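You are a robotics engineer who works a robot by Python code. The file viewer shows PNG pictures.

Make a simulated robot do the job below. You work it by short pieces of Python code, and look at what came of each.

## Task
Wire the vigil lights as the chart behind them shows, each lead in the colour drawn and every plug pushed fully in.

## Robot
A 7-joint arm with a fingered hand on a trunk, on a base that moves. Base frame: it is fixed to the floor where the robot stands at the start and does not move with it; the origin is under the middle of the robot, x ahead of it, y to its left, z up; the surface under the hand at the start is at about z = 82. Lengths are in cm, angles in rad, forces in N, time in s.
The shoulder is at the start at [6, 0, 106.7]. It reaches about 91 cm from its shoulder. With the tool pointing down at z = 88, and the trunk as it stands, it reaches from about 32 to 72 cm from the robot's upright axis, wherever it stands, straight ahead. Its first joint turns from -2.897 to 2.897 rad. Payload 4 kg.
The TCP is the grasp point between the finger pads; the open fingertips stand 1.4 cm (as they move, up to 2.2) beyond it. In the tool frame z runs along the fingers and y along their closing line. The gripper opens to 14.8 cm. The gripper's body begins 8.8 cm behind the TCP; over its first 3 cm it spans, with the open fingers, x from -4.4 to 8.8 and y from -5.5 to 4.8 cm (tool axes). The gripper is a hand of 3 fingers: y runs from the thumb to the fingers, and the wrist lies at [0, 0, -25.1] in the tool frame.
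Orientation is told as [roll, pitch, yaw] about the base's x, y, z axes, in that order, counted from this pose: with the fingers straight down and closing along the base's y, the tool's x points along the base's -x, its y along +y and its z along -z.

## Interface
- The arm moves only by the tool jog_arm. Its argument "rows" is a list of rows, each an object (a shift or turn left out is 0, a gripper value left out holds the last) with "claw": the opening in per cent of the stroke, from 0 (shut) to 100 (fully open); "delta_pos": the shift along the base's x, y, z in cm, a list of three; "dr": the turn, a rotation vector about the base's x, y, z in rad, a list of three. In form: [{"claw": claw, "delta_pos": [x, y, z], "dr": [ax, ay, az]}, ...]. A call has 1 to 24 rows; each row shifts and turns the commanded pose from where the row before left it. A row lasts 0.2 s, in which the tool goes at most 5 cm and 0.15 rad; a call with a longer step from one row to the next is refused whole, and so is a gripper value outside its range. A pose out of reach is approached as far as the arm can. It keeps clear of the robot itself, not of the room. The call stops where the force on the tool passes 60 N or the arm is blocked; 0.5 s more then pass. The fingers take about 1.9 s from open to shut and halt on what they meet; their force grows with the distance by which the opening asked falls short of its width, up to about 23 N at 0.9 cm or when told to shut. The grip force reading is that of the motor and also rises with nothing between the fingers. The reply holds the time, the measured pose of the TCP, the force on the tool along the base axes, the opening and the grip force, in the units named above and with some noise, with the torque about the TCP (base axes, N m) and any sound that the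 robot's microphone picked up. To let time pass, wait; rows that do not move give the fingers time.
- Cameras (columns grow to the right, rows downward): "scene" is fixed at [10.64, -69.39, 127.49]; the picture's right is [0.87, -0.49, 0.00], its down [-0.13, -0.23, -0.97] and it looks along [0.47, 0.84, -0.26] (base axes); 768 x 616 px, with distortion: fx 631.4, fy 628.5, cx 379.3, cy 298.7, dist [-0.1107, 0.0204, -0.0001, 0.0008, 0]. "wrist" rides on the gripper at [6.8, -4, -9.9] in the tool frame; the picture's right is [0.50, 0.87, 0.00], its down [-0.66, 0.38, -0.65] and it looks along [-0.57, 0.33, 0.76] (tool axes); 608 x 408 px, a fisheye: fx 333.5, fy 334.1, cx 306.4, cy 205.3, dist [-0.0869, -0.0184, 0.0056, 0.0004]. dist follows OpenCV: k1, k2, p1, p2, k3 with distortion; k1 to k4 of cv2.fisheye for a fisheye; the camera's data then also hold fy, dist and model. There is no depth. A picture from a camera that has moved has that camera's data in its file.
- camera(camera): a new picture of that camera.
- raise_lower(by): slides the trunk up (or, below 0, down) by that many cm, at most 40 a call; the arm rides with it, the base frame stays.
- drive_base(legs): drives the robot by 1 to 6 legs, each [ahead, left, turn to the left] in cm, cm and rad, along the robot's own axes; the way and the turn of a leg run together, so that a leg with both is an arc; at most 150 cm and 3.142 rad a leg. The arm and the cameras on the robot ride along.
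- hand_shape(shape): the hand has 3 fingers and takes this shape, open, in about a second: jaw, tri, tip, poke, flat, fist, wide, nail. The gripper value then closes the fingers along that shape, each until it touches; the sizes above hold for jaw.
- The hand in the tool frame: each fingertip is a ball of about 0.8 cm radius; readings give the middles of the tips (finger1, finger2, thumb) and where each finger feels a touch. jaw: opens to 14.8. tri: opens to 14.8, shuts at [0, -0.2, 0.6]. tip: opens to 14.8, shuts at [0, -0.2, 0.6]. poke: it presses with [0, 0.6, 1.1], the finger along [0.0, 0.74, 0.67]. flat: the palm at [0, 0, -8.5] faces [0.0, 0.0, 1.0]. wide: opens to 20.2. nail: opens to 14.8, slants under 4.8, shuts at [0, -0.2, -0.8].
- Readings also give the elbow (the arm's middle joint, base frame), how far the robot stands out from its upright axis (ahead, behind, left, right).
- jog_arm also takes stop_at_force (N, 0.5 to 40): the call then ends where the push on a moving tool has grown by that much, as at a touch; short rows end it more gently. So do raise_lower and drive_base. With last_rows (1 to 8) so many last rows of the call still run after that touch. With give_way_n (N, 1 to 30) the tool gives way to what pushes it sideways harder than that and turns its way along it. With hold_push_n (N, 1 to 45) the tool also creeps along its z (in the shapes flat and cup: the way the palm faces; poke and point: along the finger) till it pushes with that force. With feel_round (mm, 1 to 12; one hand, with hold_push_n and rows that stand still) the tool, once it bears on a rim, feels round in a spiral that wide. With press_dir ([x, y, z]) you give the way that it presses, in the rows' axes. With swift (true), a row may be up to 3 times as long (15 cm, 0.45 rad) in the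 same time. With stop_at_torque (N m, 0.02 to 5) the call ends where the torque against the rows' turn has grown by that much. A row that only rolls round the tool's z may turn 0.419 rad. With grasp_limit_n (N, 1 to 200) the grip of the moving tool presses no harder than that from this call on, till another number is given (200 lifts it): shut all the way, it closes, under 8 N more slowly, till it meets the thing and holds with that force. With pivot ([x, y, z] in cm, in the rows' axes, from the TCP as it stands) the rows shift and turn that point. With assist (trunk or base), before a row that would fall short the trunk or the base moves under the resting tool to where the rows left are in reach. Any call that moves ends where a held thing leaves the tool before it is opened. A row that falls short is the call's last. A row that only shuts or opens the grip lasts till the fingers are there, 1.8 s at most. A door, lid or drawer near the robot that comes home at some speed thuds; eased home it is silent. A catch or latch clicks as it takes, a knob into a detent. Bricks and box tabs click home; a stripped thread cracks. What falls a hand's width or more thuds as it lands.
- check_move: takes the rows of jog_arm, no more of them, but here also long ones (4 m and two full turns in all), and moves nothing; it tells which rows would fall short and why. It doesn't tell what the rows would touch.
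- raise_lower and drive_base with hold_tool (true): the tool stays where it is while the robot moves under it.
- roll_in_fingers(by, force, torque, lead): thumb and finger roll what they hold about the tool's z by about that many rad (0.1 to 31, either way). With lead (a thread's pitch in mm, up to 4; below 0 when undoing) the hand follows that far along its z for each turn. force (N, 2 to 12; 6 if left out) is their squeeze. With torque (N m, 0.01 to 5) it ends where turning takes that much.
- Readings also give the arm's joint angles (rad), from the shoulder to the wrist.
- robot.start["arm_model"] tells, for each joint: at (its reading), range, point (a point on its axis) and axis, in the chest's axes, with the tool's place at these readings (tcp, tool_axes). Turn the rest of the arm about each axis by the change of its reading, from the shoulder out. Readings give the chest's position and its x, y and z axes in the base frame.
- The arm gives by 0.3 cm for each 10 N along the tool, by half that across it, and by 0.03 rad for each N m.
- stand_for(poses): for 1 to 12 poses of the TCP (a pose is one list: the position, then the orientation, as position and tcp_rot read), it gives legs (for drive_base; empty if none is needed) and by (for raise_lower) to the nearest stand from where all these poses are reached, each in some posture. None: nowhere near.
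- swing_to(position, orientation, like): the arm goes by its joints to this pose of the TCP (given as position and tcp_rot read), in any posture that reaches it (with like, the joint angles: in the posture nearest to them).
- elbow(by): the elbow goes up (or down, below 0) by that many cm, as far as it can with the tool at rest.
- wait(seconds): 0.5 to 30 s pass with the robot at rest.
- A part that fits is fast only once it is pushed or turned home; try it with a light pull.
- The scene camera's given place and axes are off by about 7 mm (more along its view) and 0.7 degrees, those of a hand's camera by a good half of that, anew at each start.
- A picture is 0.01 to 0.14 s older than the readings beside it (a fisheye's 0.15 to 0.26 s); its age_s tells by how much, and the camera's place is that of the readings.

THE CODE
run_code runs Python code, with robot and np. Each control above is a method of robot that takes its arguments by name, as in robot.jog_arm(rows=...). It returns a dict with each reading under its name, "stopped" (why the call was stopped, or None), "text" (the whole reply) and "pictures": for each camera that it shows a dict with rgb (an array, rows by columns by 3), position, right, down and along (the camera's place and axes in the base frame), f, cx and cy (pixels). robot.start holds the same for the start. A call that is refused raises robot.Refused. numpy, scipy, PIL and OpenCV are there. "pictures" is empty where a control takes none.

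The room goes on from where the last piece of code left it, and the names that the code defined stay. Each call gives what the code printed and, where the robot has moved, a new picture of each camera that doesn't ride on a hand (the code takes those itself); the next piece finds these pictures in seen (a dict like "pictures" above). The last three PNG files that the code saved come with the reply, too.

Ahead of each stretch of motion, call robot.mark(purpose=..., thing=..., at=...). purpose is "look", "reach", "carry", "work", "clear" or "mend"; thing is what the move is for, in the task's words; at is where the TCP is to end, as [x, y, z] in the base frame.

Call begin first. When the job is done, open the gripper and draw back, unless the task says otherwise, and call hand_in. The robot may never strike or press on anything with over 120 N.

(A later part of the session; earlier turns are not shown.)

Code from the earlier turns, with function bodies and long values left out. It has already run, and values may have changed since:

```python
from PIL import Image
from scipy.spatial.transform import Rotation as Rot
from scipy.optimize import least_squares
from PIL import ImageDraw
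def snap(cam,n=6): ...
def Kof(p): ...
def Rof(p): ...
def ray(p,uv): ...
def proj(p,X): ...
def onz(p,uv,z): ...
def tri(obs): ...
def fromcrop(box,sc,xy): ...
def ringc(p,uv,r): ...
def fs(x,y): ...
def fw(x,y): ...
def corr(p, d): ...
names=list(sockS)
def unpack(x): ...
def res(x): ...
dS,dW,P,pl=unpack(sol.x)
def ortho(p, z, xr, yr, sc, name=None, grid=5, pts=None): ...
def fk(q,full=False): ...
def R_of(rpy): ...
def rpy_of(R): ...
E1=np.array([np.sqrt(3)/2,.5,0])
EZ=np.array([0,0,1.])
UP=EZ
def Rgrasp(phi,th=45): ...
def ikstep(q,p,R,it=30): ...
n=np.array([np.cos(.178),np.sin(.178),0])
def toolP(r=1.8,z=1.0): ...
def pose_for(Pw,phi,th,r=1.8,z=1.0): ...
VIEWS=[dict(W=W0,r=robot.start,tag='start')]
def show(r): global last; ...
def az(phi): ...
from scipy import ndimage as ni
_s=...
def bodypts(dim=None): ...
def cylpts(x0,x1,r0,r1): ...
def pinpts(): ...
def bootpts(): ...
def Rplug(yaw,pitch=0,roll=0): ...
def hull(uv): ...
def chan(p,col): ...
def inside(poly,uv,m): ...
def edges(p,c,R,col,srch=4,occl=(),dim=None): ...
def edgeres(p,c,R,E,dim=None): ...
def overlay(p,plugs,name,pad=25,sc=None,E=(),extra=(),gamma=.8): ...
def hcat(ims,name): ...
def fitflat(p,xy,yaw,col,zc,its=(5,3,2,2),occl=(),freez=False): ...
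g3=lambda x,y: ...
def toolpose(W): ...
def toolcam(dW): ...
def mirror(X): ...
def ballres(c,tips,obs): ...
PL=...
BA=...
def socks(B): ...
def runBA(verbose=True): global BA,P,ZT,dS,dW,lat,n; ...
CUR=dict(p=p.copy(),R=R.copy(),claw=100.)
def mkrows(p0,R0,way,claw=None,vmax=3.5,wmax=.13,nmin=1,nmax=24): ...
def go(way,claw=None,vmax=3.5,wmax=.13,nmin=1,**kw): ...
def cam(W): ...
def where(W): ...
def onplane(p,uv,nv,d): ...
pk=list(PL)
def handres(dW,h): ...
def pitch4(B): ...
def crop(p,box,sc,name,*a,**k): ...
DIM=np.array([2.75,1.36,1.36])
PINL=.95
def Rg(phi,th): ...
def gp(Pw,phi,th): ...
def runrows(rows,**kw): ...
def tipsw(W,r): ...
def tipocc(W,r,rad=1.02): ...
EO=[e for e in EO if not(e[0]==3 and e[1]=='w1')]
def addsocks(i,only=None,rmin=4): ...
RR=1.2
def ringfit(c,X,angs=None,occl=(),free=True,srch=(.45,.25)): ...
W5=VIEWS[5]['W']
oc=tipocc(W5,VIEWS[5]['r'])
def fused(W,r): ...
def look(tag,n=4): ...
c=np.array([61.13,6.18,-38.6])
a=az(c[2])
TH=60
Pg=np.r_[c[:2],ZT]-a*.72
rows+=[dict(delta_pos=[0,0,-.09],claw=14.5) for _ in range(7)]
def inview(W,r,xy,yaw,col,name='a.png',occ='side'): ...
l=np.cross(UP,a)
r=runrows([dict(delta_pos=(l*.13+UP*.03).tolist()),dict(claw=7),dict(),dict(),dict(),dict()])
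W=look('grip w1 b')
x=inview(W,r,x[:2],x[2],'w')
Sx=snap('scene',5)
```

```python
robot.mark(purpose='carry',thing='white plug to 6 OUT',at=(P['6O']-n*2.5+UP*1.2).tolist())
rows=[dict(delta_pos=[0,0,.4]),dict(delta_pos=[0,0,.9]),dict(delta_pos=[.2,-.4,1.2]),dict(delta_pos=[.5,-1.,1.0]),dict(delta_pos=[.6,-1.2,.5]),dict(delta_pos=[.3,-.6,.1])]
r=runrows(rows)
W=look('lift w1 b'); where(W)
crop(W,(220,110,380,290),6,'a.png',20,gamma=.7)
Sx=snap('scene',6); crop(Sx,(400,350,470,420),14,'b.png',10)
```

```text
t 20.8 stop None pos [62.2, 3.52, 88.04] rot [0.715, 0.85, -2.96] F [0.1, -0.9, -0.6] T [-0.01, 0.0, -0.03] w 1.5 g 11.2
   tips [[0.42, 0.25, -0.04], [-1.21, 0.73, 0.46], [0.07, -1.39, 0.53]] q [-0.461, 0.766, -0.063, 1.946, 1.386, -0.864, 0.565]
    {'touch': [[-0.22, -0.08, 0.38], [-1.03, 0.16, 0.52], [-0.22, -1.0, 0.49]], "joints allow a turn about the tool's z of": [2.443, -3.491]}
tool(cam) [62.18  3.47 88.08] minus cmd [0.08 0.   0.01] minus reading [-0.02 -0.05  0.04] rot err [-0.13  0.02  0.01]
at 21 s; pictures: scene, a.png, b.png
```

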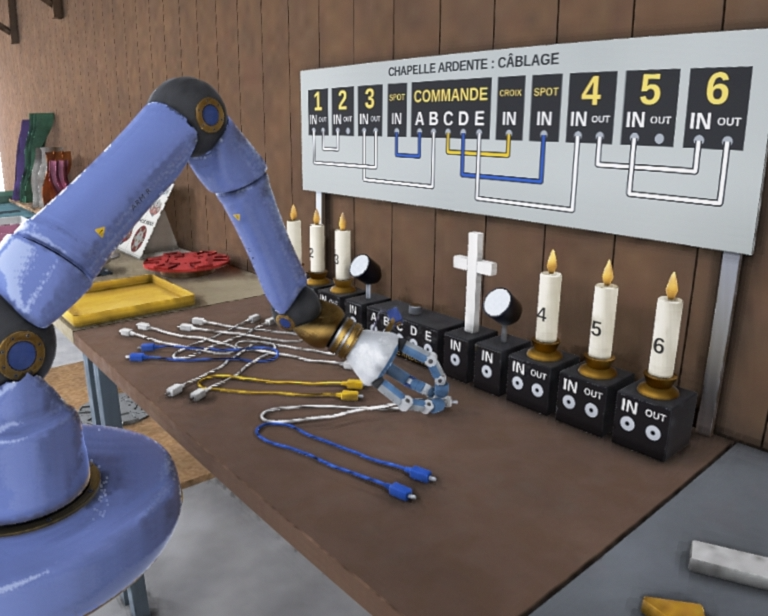

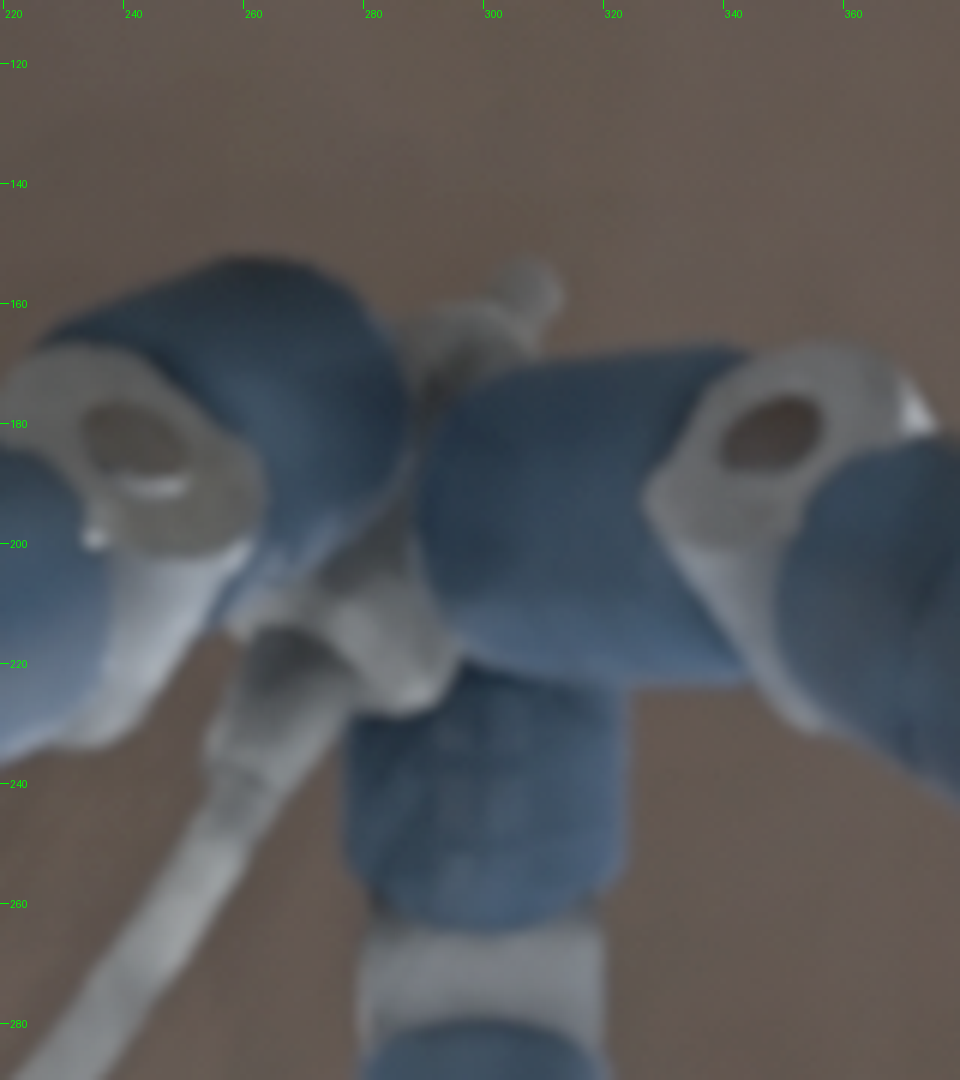

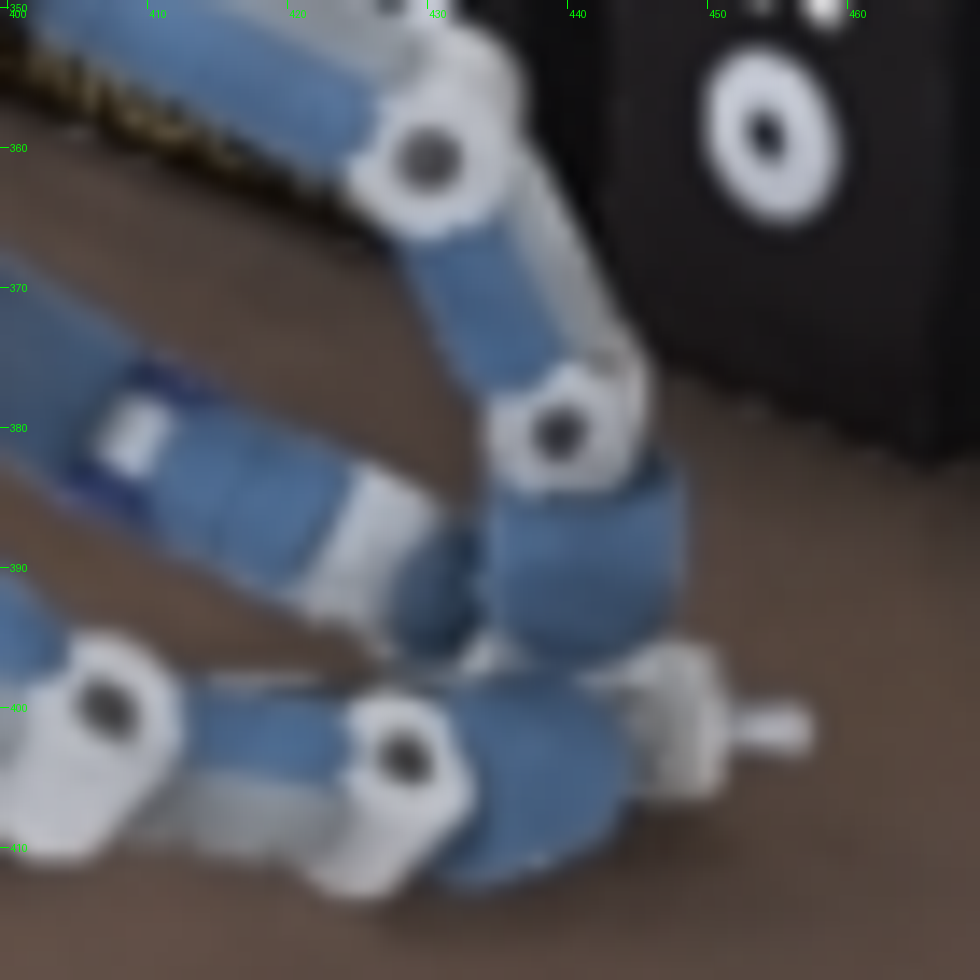

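```python
def pinpts(): return np.r_[cylpts(DIM[0]/2,DIM[0]/2+PINL-.2,.26,.26),cylpts(DIM[0]/2+PINL-.07,DIM[0]/2+PINL,.2,.1)]
def bootpts(): return cylpts(-DIM[0]/2,-DIM[0]/2-1.0,.47,.35)
def parts(): return [bodypts(),bootpts(),pinpts()]
def fingerpts(r,rad=1.0):
    out=[]
    for t in r['fingertips']:
        t=np.array(t); i=len(out)//3; er=[E1,np.array([-E1[0],E1[1],0]),np.array([0,-1.,0])][i]; rr=t@er; et=np.cross(EZ,er)
        if rr>6: dj=t-er*.3-EZ*2.2;kn=er*6.5-EZ*4.7
        else:
            s=np.clip(.62+(.58-t[2])*.75+(1.8-rr)*.06,.3,1.3) ; s=s-.2 if i==2 else s
            dj=t+(er*np.sin(s)-EZ*np.cos(s))*2.2;kn=er*(4.2+rr*.38)-EZ*4.1
        el=lambda a,b:_s[:,:1]*a*et+_s[:,1:2]*b*er+_s[:,2:]*b*EZ
        out+=[np.r_[t+el(1.03*rad,.88*rad),t*.6+dj*.4+el(1.1*rad,.95*rad),dj+el(1.05*rad,.85*rad)],np.r_[dj+el(1.05*rad,.85*rad),kn+el(1.1*rad,.95*rad)],np.r_[er*3.7-EZ*8.7+el(1.1*rad,.95*rad),kn+el(1.1*rad,.95*rad)]]
    return out
def occl_for(c,pt,Rt,r,which=(0,1,2),rad=1.0):
    F=fingerpts(r,rad); return [hull(proj(c,F[3*i+j]@Rt.T+pt)) for i in which for j in range(3)]
def edgesU(p,c,R,col,srch,occl=(),use=(0,1,2),gmin=2.5):
    Hs=[hull(proj(p,B@R.T+c)) for B in parts()]; out=[]
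    for pi in use:
        H=Hs[pi]; G=chan(p,col if pi<2 else 'w')
        seg=np.roll(H,-1,0)-H; ln=np.linalg.norm(seg,axis=1); cum=np.r_[0,np.cumsum(ln)]
        s=np.arange(0,cum[-1],1.5 if p['model']=='fisheye' else .8); i=np.searchsorted(cum,s,side='right')-1
        pt=H[i]+seg[i]*((s-cum[i])/ln[i])[:,None]; nn=np.c_[seg[i,1],-seg[i,0]]/ln[i][:,None]; ok=np.ones(len(pt),bool)
        m=1.5 if p['model']=='fisheye' else .7
        for poly in [h for j,h in enumerate(Hs) if j!=pi]: ok&=~inside(poly,pt+nn*m,m*.7)
        for poly in occl: ok&=~inside(poly,pt+nn*m*.5,m)
        t=np.arange(-srch,srch+.01,.125); q=pt[:,None]+nn[:,None]*t[None,:,None]
        v=ni.map_coordinates(G,[q[...,1],q[...,0]],order=3,mode='nearest'); g=-np.gradient(ni.gaussian_filter1d(v,4,axis=1),axis=1)*8
        j=g.argmax(1); ok&=(j>0)&(j<len(t)-1)&(g.max(1)>gmin)
        out.append((pi,(pt+nn*t[j][:,None])[ok],nn[ok]))
    return out
def resU(p,c,R,EU):
    Pp=parts(); return np.concatenate([(proj(p,Pp[pi]@R.T+c)@N.T).max(0)-(Q*N).sum(1) for pi,Q,N in EU]+[np.zeros(0)])
def chordframe(r,th):
    t=np.array(r['fingertips']); e2=t[1]-t[2]; e2/=np.linalg.norm(e2); a=EZ*np.sin(np.radians(th))+E1*np.cos(np.radians(th)); a-=e2*(a@e2); a/=np.linalg.norm(a)
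    return (t[1]+t[2])/2,np.c_[a,-e2,np.cross(a,-e2)]
def inhand(W,r,col,Sx=None,x0=None,th=60,name='a.png',its=(5,3,2,1.5),pad=30,sw=1.):
    """plug pose in tool frame: x = (fwd,left,up of centre from the pinch; yaw,pitch,roll)"""
    pt,Rt=toolpose(W); m,Rc=chordframe(r,th); x=np.array([.65,0,-.15,0,0,0.]) if x0 is None else np.array(x0,float)
    def pose(x): return pt+Rt@(m+Rc@x[:3]),Rt@Rc@Rplug(*x[3:])
    cams=[(cam(W),occl_for(cam(W),pt,Rt,r,(0,2)),1.,1.)]
    if Sx is not None: cs=corr(Sx,dS); cams.append((cs,occl_for(cs,pt,Rt,r,(0,1,2)),.45,sw))
    for s in its:
        EU=[edgesU(c,*pose(x),col,max(1.,s*k),oc) for c,oc,k,_ in cams]
        def f(y):
            cc,RR_=pose(y); ax=RR_[:,0]
            o=[resU(cams[0][0],cc,RR_,EU[0])/2.]
            if Sx is not None: o.append(resU(cams[1][0],cc+y[6:9],RR_,EU[1])/.8*sw)
            Rl=Rplug(*y[3:6])
            o.append([(-y[:3]@Rl[:,1])/.04,(y[0]-.65)/.3,(y[2]+.15)/.15,y[3]/2.5,y[4]/8,y[5]/3,*(y[6:9]/.06)]); return np.concatenate(o)
        pose0=pose; pose=lambda y,p0=pose0:p0(y[:6])
        so=least_squares(f,np.r_[x[:6],0,0,0],loss='soft_l1',f_scale=.6); x=so.x[:6]; pose=pose0
    c,R=pose(x); sd=np.sqrt(np.diag(np.linalg.inv(so.jac.T@so.jac)))
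    ims=[overlay(cc,[(c+(so.x[6:9] if j else 0),R)],None,pad=pad if j==0 else 12,sc=7 if j==0 else 16,E=[(Q,N) for _,Q,N in EU[j]],extra=oc,gamma=.7) for j,(cc,oc,_,_) in enumerate(cams)]
    hcat(ims,name)
    print('inhand',x,'sd',sd[:6],'scene off',so.x[6:9],'n',[[len(e[1]) for e in u] for u in EU],'rms %.2f'%np.sqrt(np.mean(so.fun**2)))
    return dict(x=x,c=Rt.T@(c-pt),R=Rt.T@R,cw=c,Rw=R)
H=inhand(W,last,'w',Sx)
print(H['cw'],Rot.from_matrix(H['Rw']).as_euler('ZYX',degrees=True))
H2=inhand(W,last,'w',None,name='b.png')
```

```text
inhand [ 0.64 -0.01 -0.34  2.4  -1.04 -2.2 ] sd [0.04 0.04 0.05 0.72 0.78 3.17] scene off [ 0.01 -0.02 -0.02] n [[19, 27, 14], [24, 0, 17]] rms 0.25
[62.74  2.99 86.92] [-38.31   0.86  -2.1 ]
inhand [ 0.7  -0.   -0.31 -0.52 -4.41  0.81] sd [0.04 0.04 0.05 0.95 1.06 2.7 ] scene off [0. 0. 0.] n [[19, 30, 11]] rms 0.29
at 21 s; pictures: a.png, b.png
```

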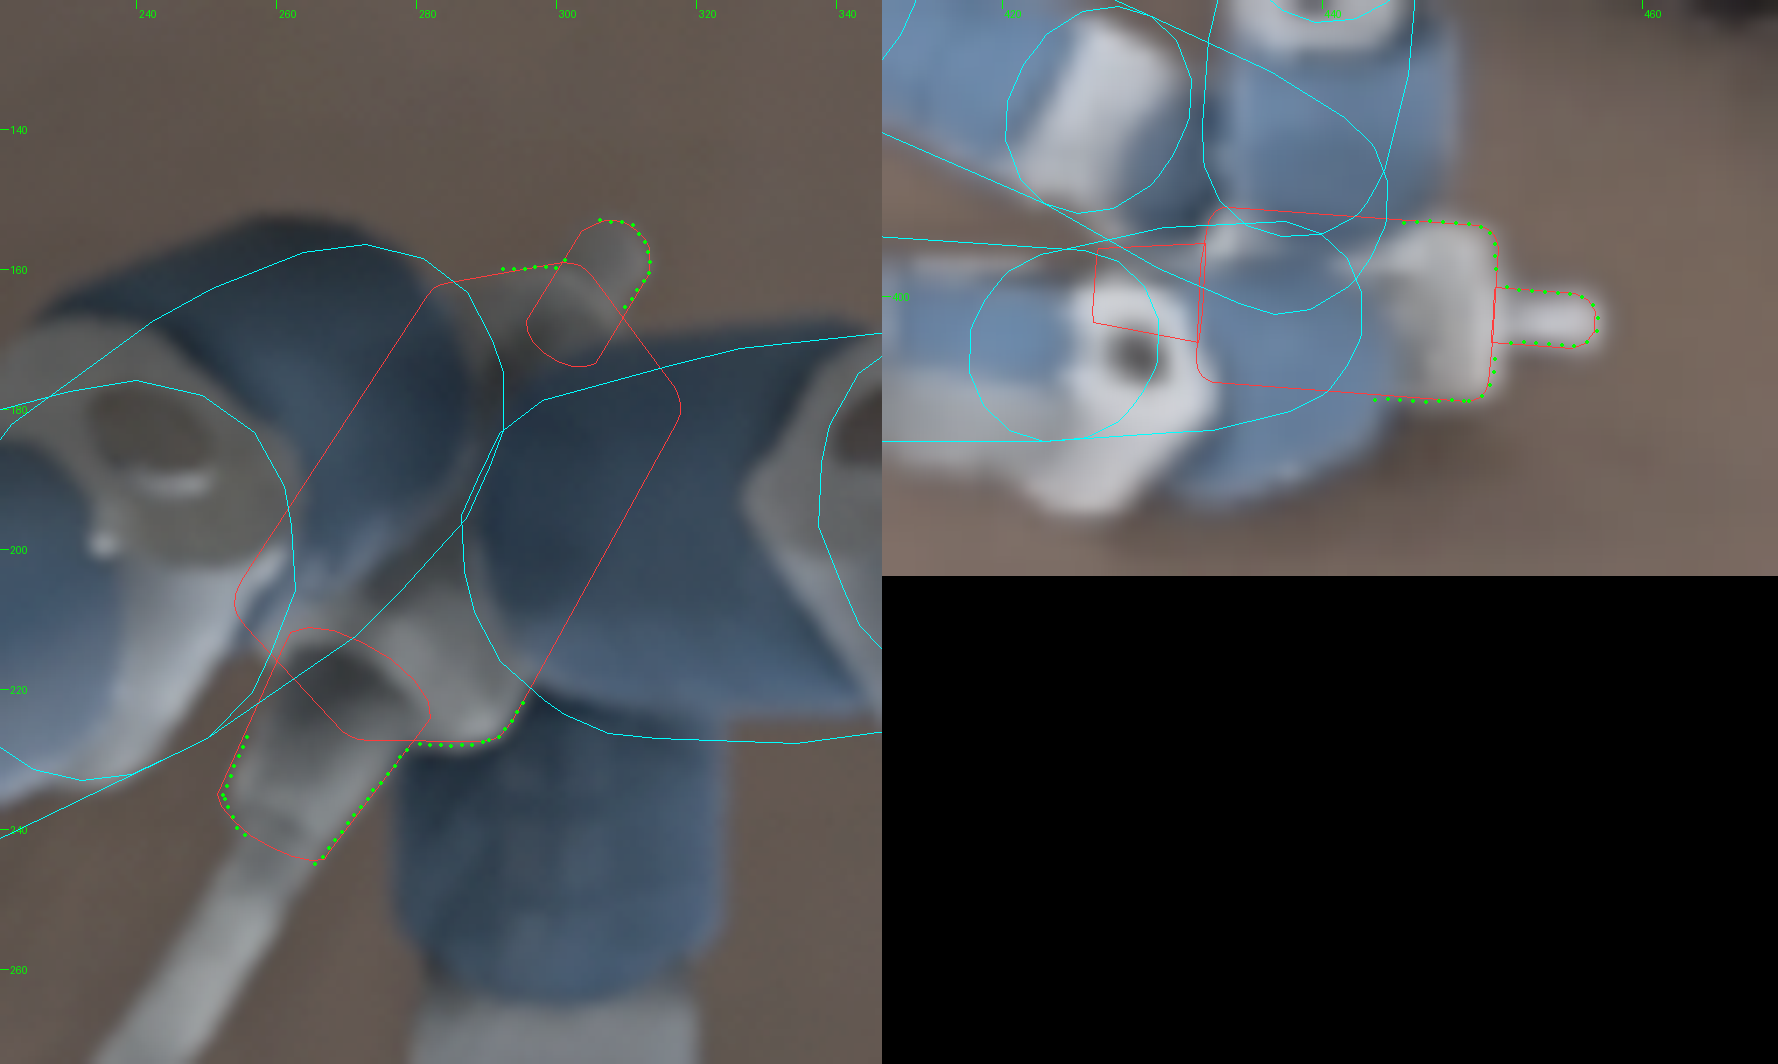

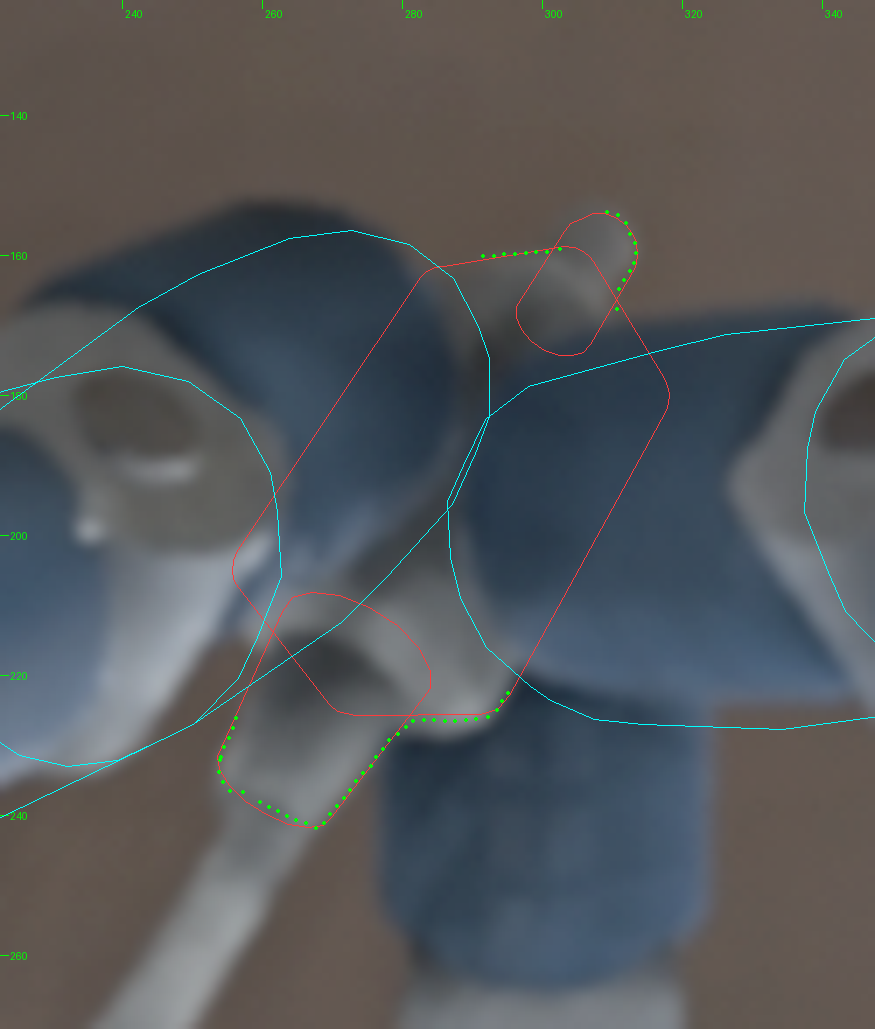

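```python
def fingerpts(r,rad=1.0):
    out=[]
    for t in r['fingertips']:
        t=np.array(t); i=len(out)//3; er=[E1,np.array([-E1[0],E1[1],0]),np.array([0,-1.,0])][i]; rr=t@er; et=np.cross(EZ,er)
        if rr>6: dj=t-er*.3-EZ*2.2;kn=er*6.5-EZ*4.7
        else:
            s=np.clip(.66+(.58-t[2])*.55+(1.8-rr)*.08,.3,1.3) ; s=s-.12 if i==2 else s
            t=t+(er*np.cos(s)+EZ*np.sin(s))*.25
            dj=t+(er*np.sin(s)-EZ*np.cos(s))*2.2;kn=er*(4.2+rr*.38)-EZ*4.1
        el=lambda a,b:_s[:,:1]*a*et+_s[:,1:2]*b*er+_s[:,2:]*b*EZ
        out+=[np.r_[t+el(1.03*rad,.9*rad),t*.6+dj*.4+el(1.1*rad,.95*rad),dj+el(1.05*rad,.85*rad)],np.r_[dj+el(1.05*rad,.85*rad),kn+el(1.1*rad,.95*rad)],np.r_[er*3.7-EZ*8.7+el(1.1*rad,.95*rad),kn+el(1.1*rad,.95*rad)]]
    return out
def edgesU(p,c,R,col,srch,occl=(),use=(0,1,2),gmin=2.5):
    Hs=[hull(proj(p,B@R.T+c)) for B in parts()]; out=[]; cab=hull(proj(p,cylpts(-DIM[0]/2-1,-DIM[0]/2-2,.33,.4)@R.T+c))
    for pi in use:
        H=Hs[pi]; G=chan(p,col if pi<2 else 'w')
        seg=np.roll(H,-1,0)-H; ln=np.linalg.norm(seg,axis=1); cum=np.r_[0,np.cumsum(ln)]
        s=np.arange(0,cum[-1],1.5 if p['model']=='fisheye' else .8); i=np.searchsorted(cum,s,side='right')-1
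        pt=H[i]+seg[i]*((s-cum[i])/ln[i])[:,None]; nn=np.c_[seg[i,1],-seg[i,0]]/ln[i][:,None]; ok=np.ones(len(pt),bool)
        m=1.5 if p['model']=='fisheye' else .7
        for poly in [h for j,h in enumerate(Hs) if j!=pi]+[cab]: ok&=~inside(poly,pt+nn*m,m*.7)
        for poly in occl: ok&=~inside(poly,pt+nn*m*.5,m)
        t=np.arange(-srch-2,srch+2.01,.125); q=pt[:,None]+nn[:,None]*t[None,:,None]
        v=ni.map_coordinates(G,[q[...,1],q[...,0]],order=3,mode='nearest'); g=(-np.gradient(ni.gaussian_filter1d(v,4,axis=1),axis=1)*8)[:,16:-16]; t=t[16:-16]
        j=g.argmax(1); ok&=(j>0)&(j<len(t)-1)&(g.max(1)>gmin)
        out.append((pi,(pt+nn*t[j][:,None])[ok],nn[ok]))
    return out
H2=inhand(W,last,'w',None,name='/tmp/x.jpg'); H=inhand(W,last,'w',Sx,name='/tmp/x.jpg')
TIP=DIM[0]/2+PINL
def inspose(H,X,gap,pitch=0,yaw=0):
    """tool pose that puts the pin's tip gap cm before point X, plug along the socket axis"""
    e=Rot.from_matrix(H['Rw']).as_euler('ZYX',degrees=True)
    Rp=Rplug(np.degrees(BA['line'][1])+yaw,pitch,H.get('roll',e[2])); R=Rp@H['R'].T
    return X-n*gap-Rp[:,0]*TIP-R@H['c'],R
pA,RA=inspose(H,P['6O'],1.0); pB,_=inspose(H,P['6O']+UP*1.5+lat*1.5,4.)
way=[(pB,RA),(pA,RA)]
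rows=mkrows(CUR['p'],CUR['R'],way,vmax=2.5,wmax=.09); print(len(rows),pA)
print(robot.check_move(rows=rows+[dict(delta_pos=(n*2.5).tolist())])['text'])
```

```text
inhand [ 0.6   0.02 -0.31  2.72 -0.82 -2.33] sd [0.05 0.04 0.06 1.19 1.46 3.53] scene off [0. 0. 0.] n [[27, 24, 15]] rms 0.31
inhand [ 0.64 -0.01 -0.36  2.89 -0.66 -3.6 ] sd [0.04 0.04 0.05 0.85 0.89 3.37] scene off [ 0.02 -0.03 -0.03] n [[27, 25, 15], [23, 0, 17]] rms 0.36
14 [ 79.57 -19.88  86.99]
every row is in reach
fingertips at the last pose, as now bent (base frame): [[82.3, -19.3, 87.4], [82.3, -20.6, 86.2], [81.9, -18.2, 86.2]]
at 21 s; pictures: scene
```

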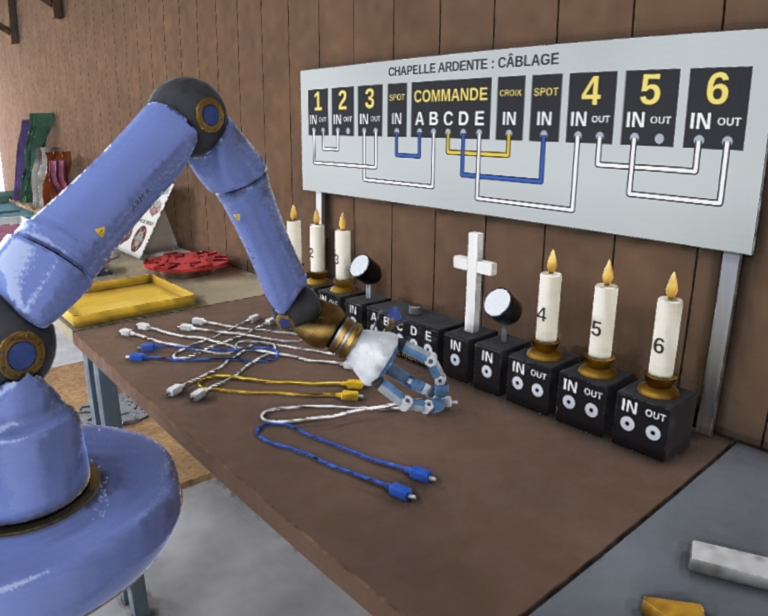

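```python
r=go(way,vmax=2.5,wmax=.09)
W=look('pre 6O'); where(W); Sx=snap('scene',6)
Image.fromarray(W['rgb']).resize((1520,1020),Image.BICUBIC).save('b.png')
H=inhand(W,last,'w',Sx,x0=H['x'],pad=60)
def rel(H,X):
    e=Rot.from_matrix(H['Rw']).as_euler('ZYX',degrees=True); d=(H['cw']+H['Rw'][:,0]*TIP-X)@np.c_[n,lat,UP]
    print('tip rel (in,left,up)',d,'yaw err %.1f pitch %.1f roll %.1f'%(e[0]-np.degrees(BA['line'][1]),-e[1],e[2])); return d
rel(H,P['6O'])
```

```text
t 24.1 stop None pos [79.46, -19.91, 86.95] rot [0.736, 0.853, -2.103] F [0.6, -0.1, -0.2] T [-0.04, 0.01, 0.01] w 1.53 g 12.0
   tips [[0.24, 0.05, -0.06], [-1.19, 0.63, 0.49], [0.07, -1.39, 0.53]] q [0.723, 1.147, 0.522, 1.276, -1.475, -0.253, 1.763]
    {'touch': [[-0.04, -0.36, 0.49], [-0.93, 0.24, 0.54], [-0.22, -0.96, 0.47]], "joints allow a turn about the tool's z of": [1.222, -5.061]}
tool(cam) [ 79.48 -19.88  87.  ] minus cmd [-0.09  0.    0.01] minus reading [0.02 0.03 0.05] rot err [-0.14 -0.24 -0.33]
inhand [ 0.59  0.01 -0.33  2.02 -1.39 -2.  ] sd [0.04 0.04 0.05 1.12 1.32 3.14] scene off [0. 0. 0.] n [[26, 29, 19], [0, 0, 0]] rms 0.32
tip rel (in,left,up) [-1.13  0.05 -0.01] yaw err -1.0 pitch -0.5 roll -1.0
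at 25 s; pictures: scene, b.png
```

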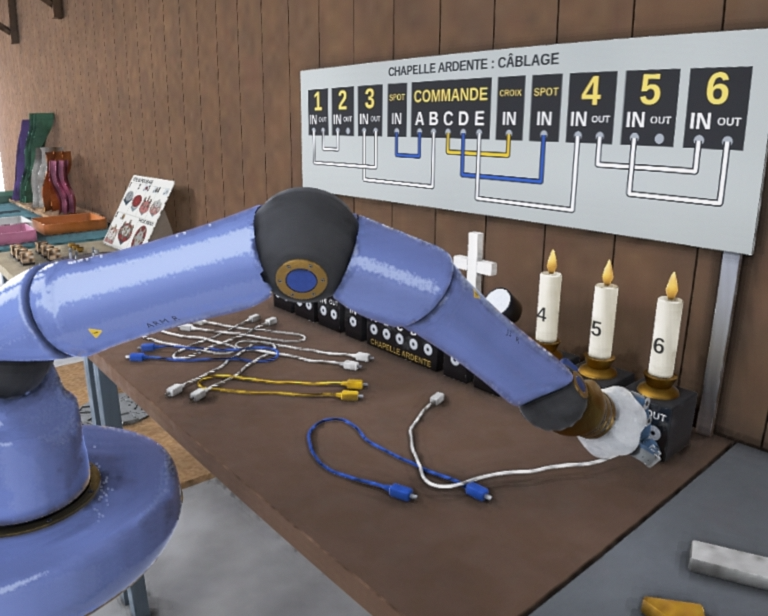

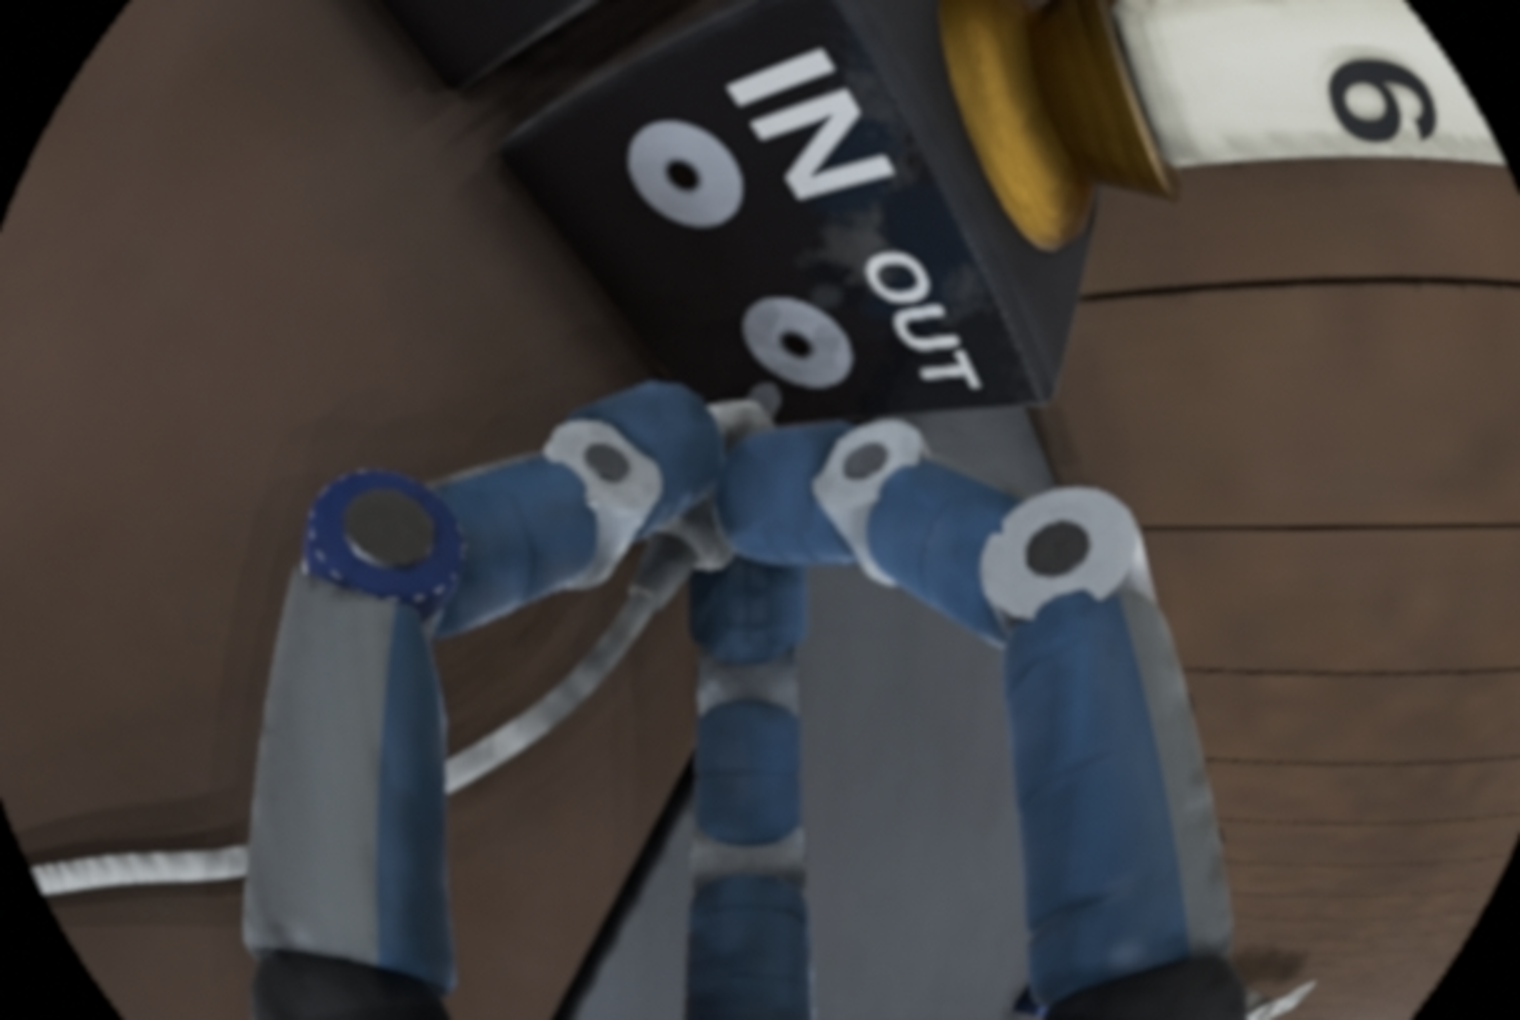

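```python
vi=len(VIEWS)-1; addsocks(vi)
print(VIEWS[vi]['sock'])
for k in('6I','6O'):
    q=ringfit(cam(W),P[k]); print(k,(q[0]-P[k])@np.c_[lat,UP],q[1:3])
def ringov(W,ks,H,name,sc=6):
    c=cam(W); box=(230,90,390,260); im=crop(W,box,sc,'/tmp/t.png',20,gamma=.7); d=ImageDraw.Draw(im); f=lambda uv:[((u+.5-box[0])*sc,(v+.5-box[1])*sc) for u,v in uv]
    an=np.arange(0,6.4,.1); D=np.outer(np.cos(an),lat)+np.outer(np.sin(an),UP)
    for X in ks:
        for rad in(RR,.33): d.line(f(proj(c,X+D*rad)),fill=(0,255,0))
    for B in parts():
        h=f(hull(proj(c,B@H['Rw'].T+H['cw']))); d.line(h+h[:1],fill=(255,60,60))
    t=H['cw']+H['Rw'][:,0]*TIP; d.line(f(proj(c,[t,t+n*((ks[0]-t)@n)])),fill=(255,255,0))
    if name: im.save(name)
    return im
ringov(W,[P['6O'],P['6I']],H,'a.png')
```

```text
6I off [0.11 0.07] R 1.122 rms 0.01
  6O off [0.14 0.06] R 1.126 rms 0.01
{'6I': array([272.93,  69.64]), '6O': array([318.14, 137.1 ])}
6I [0.11 0.07] (np.float64(1.1216224447613552), np.float64(0.006615781970794902))
6O [0.14 0.06] (np.float64(1.1264099069763502), np.float64(0.009825075926218103))
at 25 s; pictures: a.png
```

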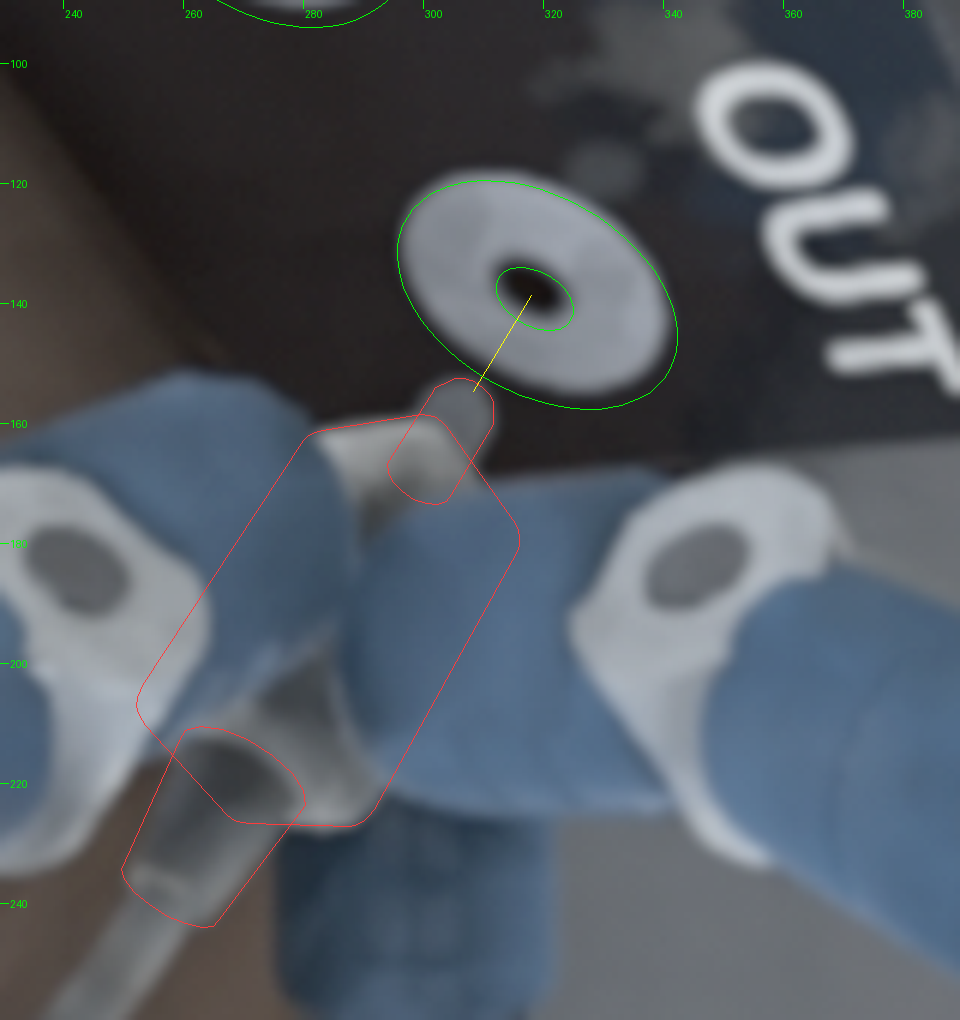

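```python
RR=1.125
def pitch4(B):
    ys=B['ys']/np.cos(B['line'][1]); return [(ys[7]-ys[11]-16)/.05,(ys[14]-ys[18]-20)/.05,(ys[18]-ys[19]-4)/.01]
EXTRA=[pitch4]
runBA(); print(BA['dv'].reshape(-1,6)*[1,1,1,57,57,57]); print(P['6O'])
H=inhand(W,last,'w',None,x0=H['x']); rel(H,P['6O'])
for k in('6I','6O'):
    q=ringfit(cam(W),P[k]); print(k,(q[0]-P[k])@np.c_[lat,UP],q[1:3])
```

```text
{'sS': 0.13, 's0': 0.16, 's1': 0.71, 's2': 0.31, 's3': 0.61, 's5': 0.27, 's9': 0.39, 'e-1w1': 0.14, 'e0w1': 0.2, 'e-1w2': 0.22, 'e0w2': 0.3, 'e-1b1': 0.18, 'e0b1': 0.21, 'e-1b2': 0.11, 'e0b2': 0.17, 'e-1y1': 0.25, 'e0y1': 0.27, 'e-1y2': 0.2, 'e0y2': 0.13, 'e-1w3': 0.12, 'e0w3': 0.28, 'e-1w4': 0.11, 'e0w4': 0.26, 'e1w1': 0.29, 'e1w2': 0.18, 'e1b2': 0.21, 'e1y1': 0.4, 'e2w1': 0.24, 'e2w2': 0.22, 'e2b2': 0.21, 'e2b1': 0.28, 'e3w2': 0.33, 'e5w2': 0.24, 'e5b1': 0.23, 'e4w2': 0.23, 'hand': 0.61, 'pr': 1.14, 'dv': 1.04, 'pitch4': 0.44}
dS [-0.46 -0.24  1.52] [-0.59  0.58 -0.05] dW [ 0.21 -0.47 -0.1 ] [ 0.26  0.44 -0.24] sd [0.02 0.04 0.07] [0.07 0.06 0.05]
line [79.96  0.19 85.87] 10.679318113446476 [0.04 0.   0.06] zt 81.98607101522119 [0.05] dim [2.73 1.35 1.34] h [ 1.01 -7.64 -1.81  1.06  0.85  0.86]
gaps [4.05 5.98 3.95 5.97 3.97 6.99 6.96 4.01 3.98 4.   4.   6.98 7.48 6.69 3.99 5.99 4.01 5.99 4.  ]
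[[ 0.02  0.   -0.01 -0.01  0.04 -0.01]
 [-0.07 -0.03 -0.01  0.09 -0.06 -0.11]
 [-0.04  0.04  0.01 -0.01 -0.01  0.01]
 [ 0.07 -0.02  0.03 -0.02  0.01  0.02]
 [-0.01 -0.07 -0.03  0.02 -0.01  0.  ]
 [ 0.04  0.04  0.01 -0.03  0.03  0.01]
 [ 0.01  0.02 -0.   -0.01  0.01 -0.  ]]
[ 83.56 -19.09  85.87]
inhand [ 0.53  0.01 -0.29  1.92 -1.46 -1.19] sd [0.04 0.04 0.05 1.05 1.21 2.76] scene off [0. 0. 0.] n [[26, 28, 19]] rms 0.30
tip rel (in,left,up) [-1.18 -0.03 -0.02] yaw err -1.2 pitch -0.6 roll -0.2
6I [0.02 0.01] (np.float64(1.1257758206682416), np.float64(0.006870667816431304))
6O [ 0.03 -0.  ] (np.float64(1.1315286062183891), np.float64(0.010176569344730197))
at 25 s; pictures: a.png
```

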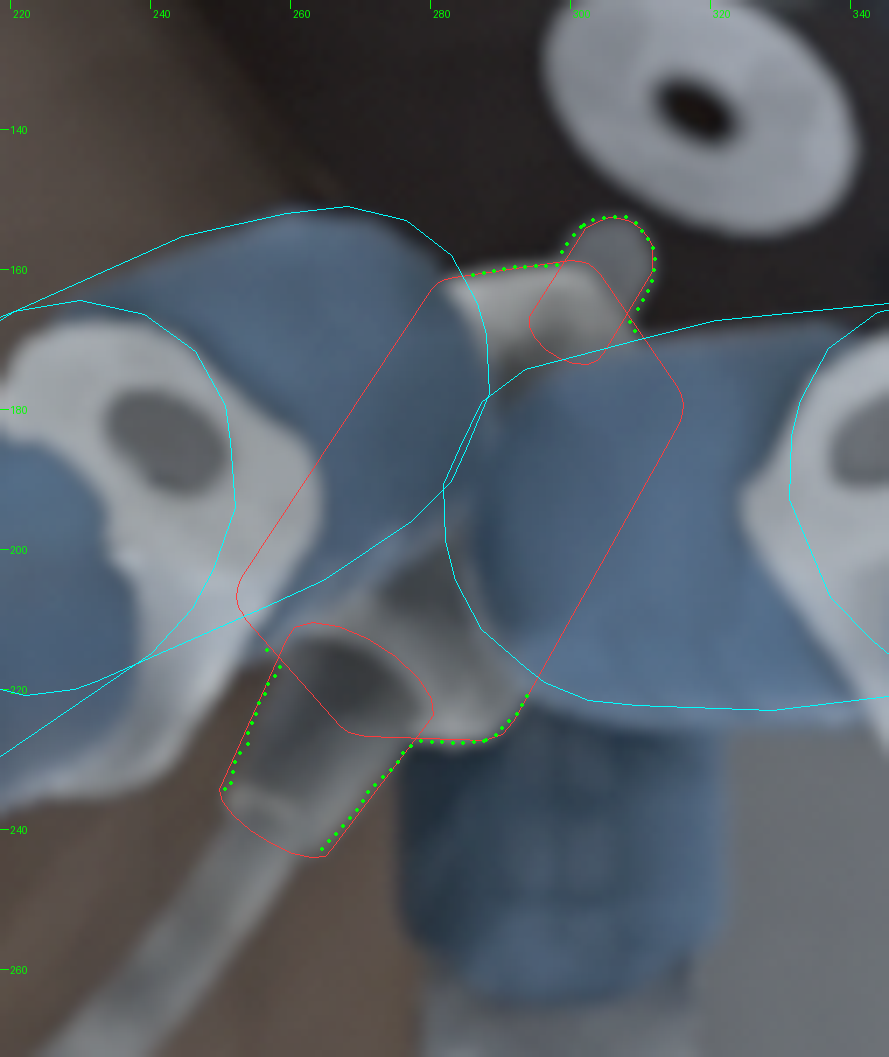

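```python
robot.mark(purpose='work',thing='push white plug into 6 OUT',at=(CUR['p']+n*2.15).tolist())
c0=lat*.05+UP*.02
rows=[dict(delta_pos=(n*.4+c0).tolist()),dict(delta_pos=(n*.4).tolist()),dict(delta_pos=(n*.22).tolist())]+[dict(delta_pos=(n*.13).tolist()) for _ in range(10)]
r=runrows(rows,stop_at_force=6)
W=look('in 6O'); where(W); print('F(n,l,u)',np.array(r['contact_force'])@np.c_[n,lat,UP])
H=inhand(W,last,'w',None,x0=H['x']); rel(H,P['6O'])
crop(W,(220,110,390,270),7,'b.png',20,gamma=.7)
```

```text
t 27.2 stop stopped in row 10: the force on the tool changed by as much as was asked; the commanded pose now lies on the row's line, as far along as the tool got pos [80.96, -19.69, 87.09] rot [0.737, 0.853, -2.101] F [-0.9, 0.9, 0.6] T [0.01, 0.02, 0.04] w 1.59 g 13.9
   tips [[0.35, -0.03, -0.23], [-1.18, 0.65, 0.51], [0.07, -1.39, 0.53]] q [0.67, 1.168, 0.483, 1.197, -1.581, -0.26, 1.909]
    {'touch': [[0.0, -0.37, 0.64], [-0.97, 0.19, 0.52], [-0.22, -0.98, 0.48]], "joints allow a turn about the tool's z of": [1.047, -5.76], 'stopped in row 10': "the force on the tool changed by as much as was asked; the commanded pose now lies on the row's line, as far along as the tool got"}
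TEXT ['touch: [[0.0, -0.37, 0.64], [-0.97, 0.19, 0.52], [-0.22, -0.98, 0.48]]', "joints allow a turn about the tool's z of: [1.047, -5.76]", "stopped in row 10: the force on the tool changed by as much as was asked; the commanded pose now lies on the row's line, as far along as the tool got"]
tool(cam) [ 80.99 -19.68  87.11] minus cmd [0.03 0.01 0.02] minus reading [0.03 0.01 0.02] rot err [0.12 0.08 0.09]
F(n,l,u) [-0.72  1.05  0.6 ]
inhand [ 0.47 -0.01 -0.33  0.08 -5.46 -1.15] sd [0.05 0.04 0.06 1.53 2.22 3.28] scene off [0. 0. 0.] n [[20, 25, 8]] rms 0.35
tip rel (in,left,up) [ 0.29 -0.17 -0.11] yaw err -2.1 pitch -4.7 roll -0.3
at 27 s; pictures: scene, a.png, b.png
```

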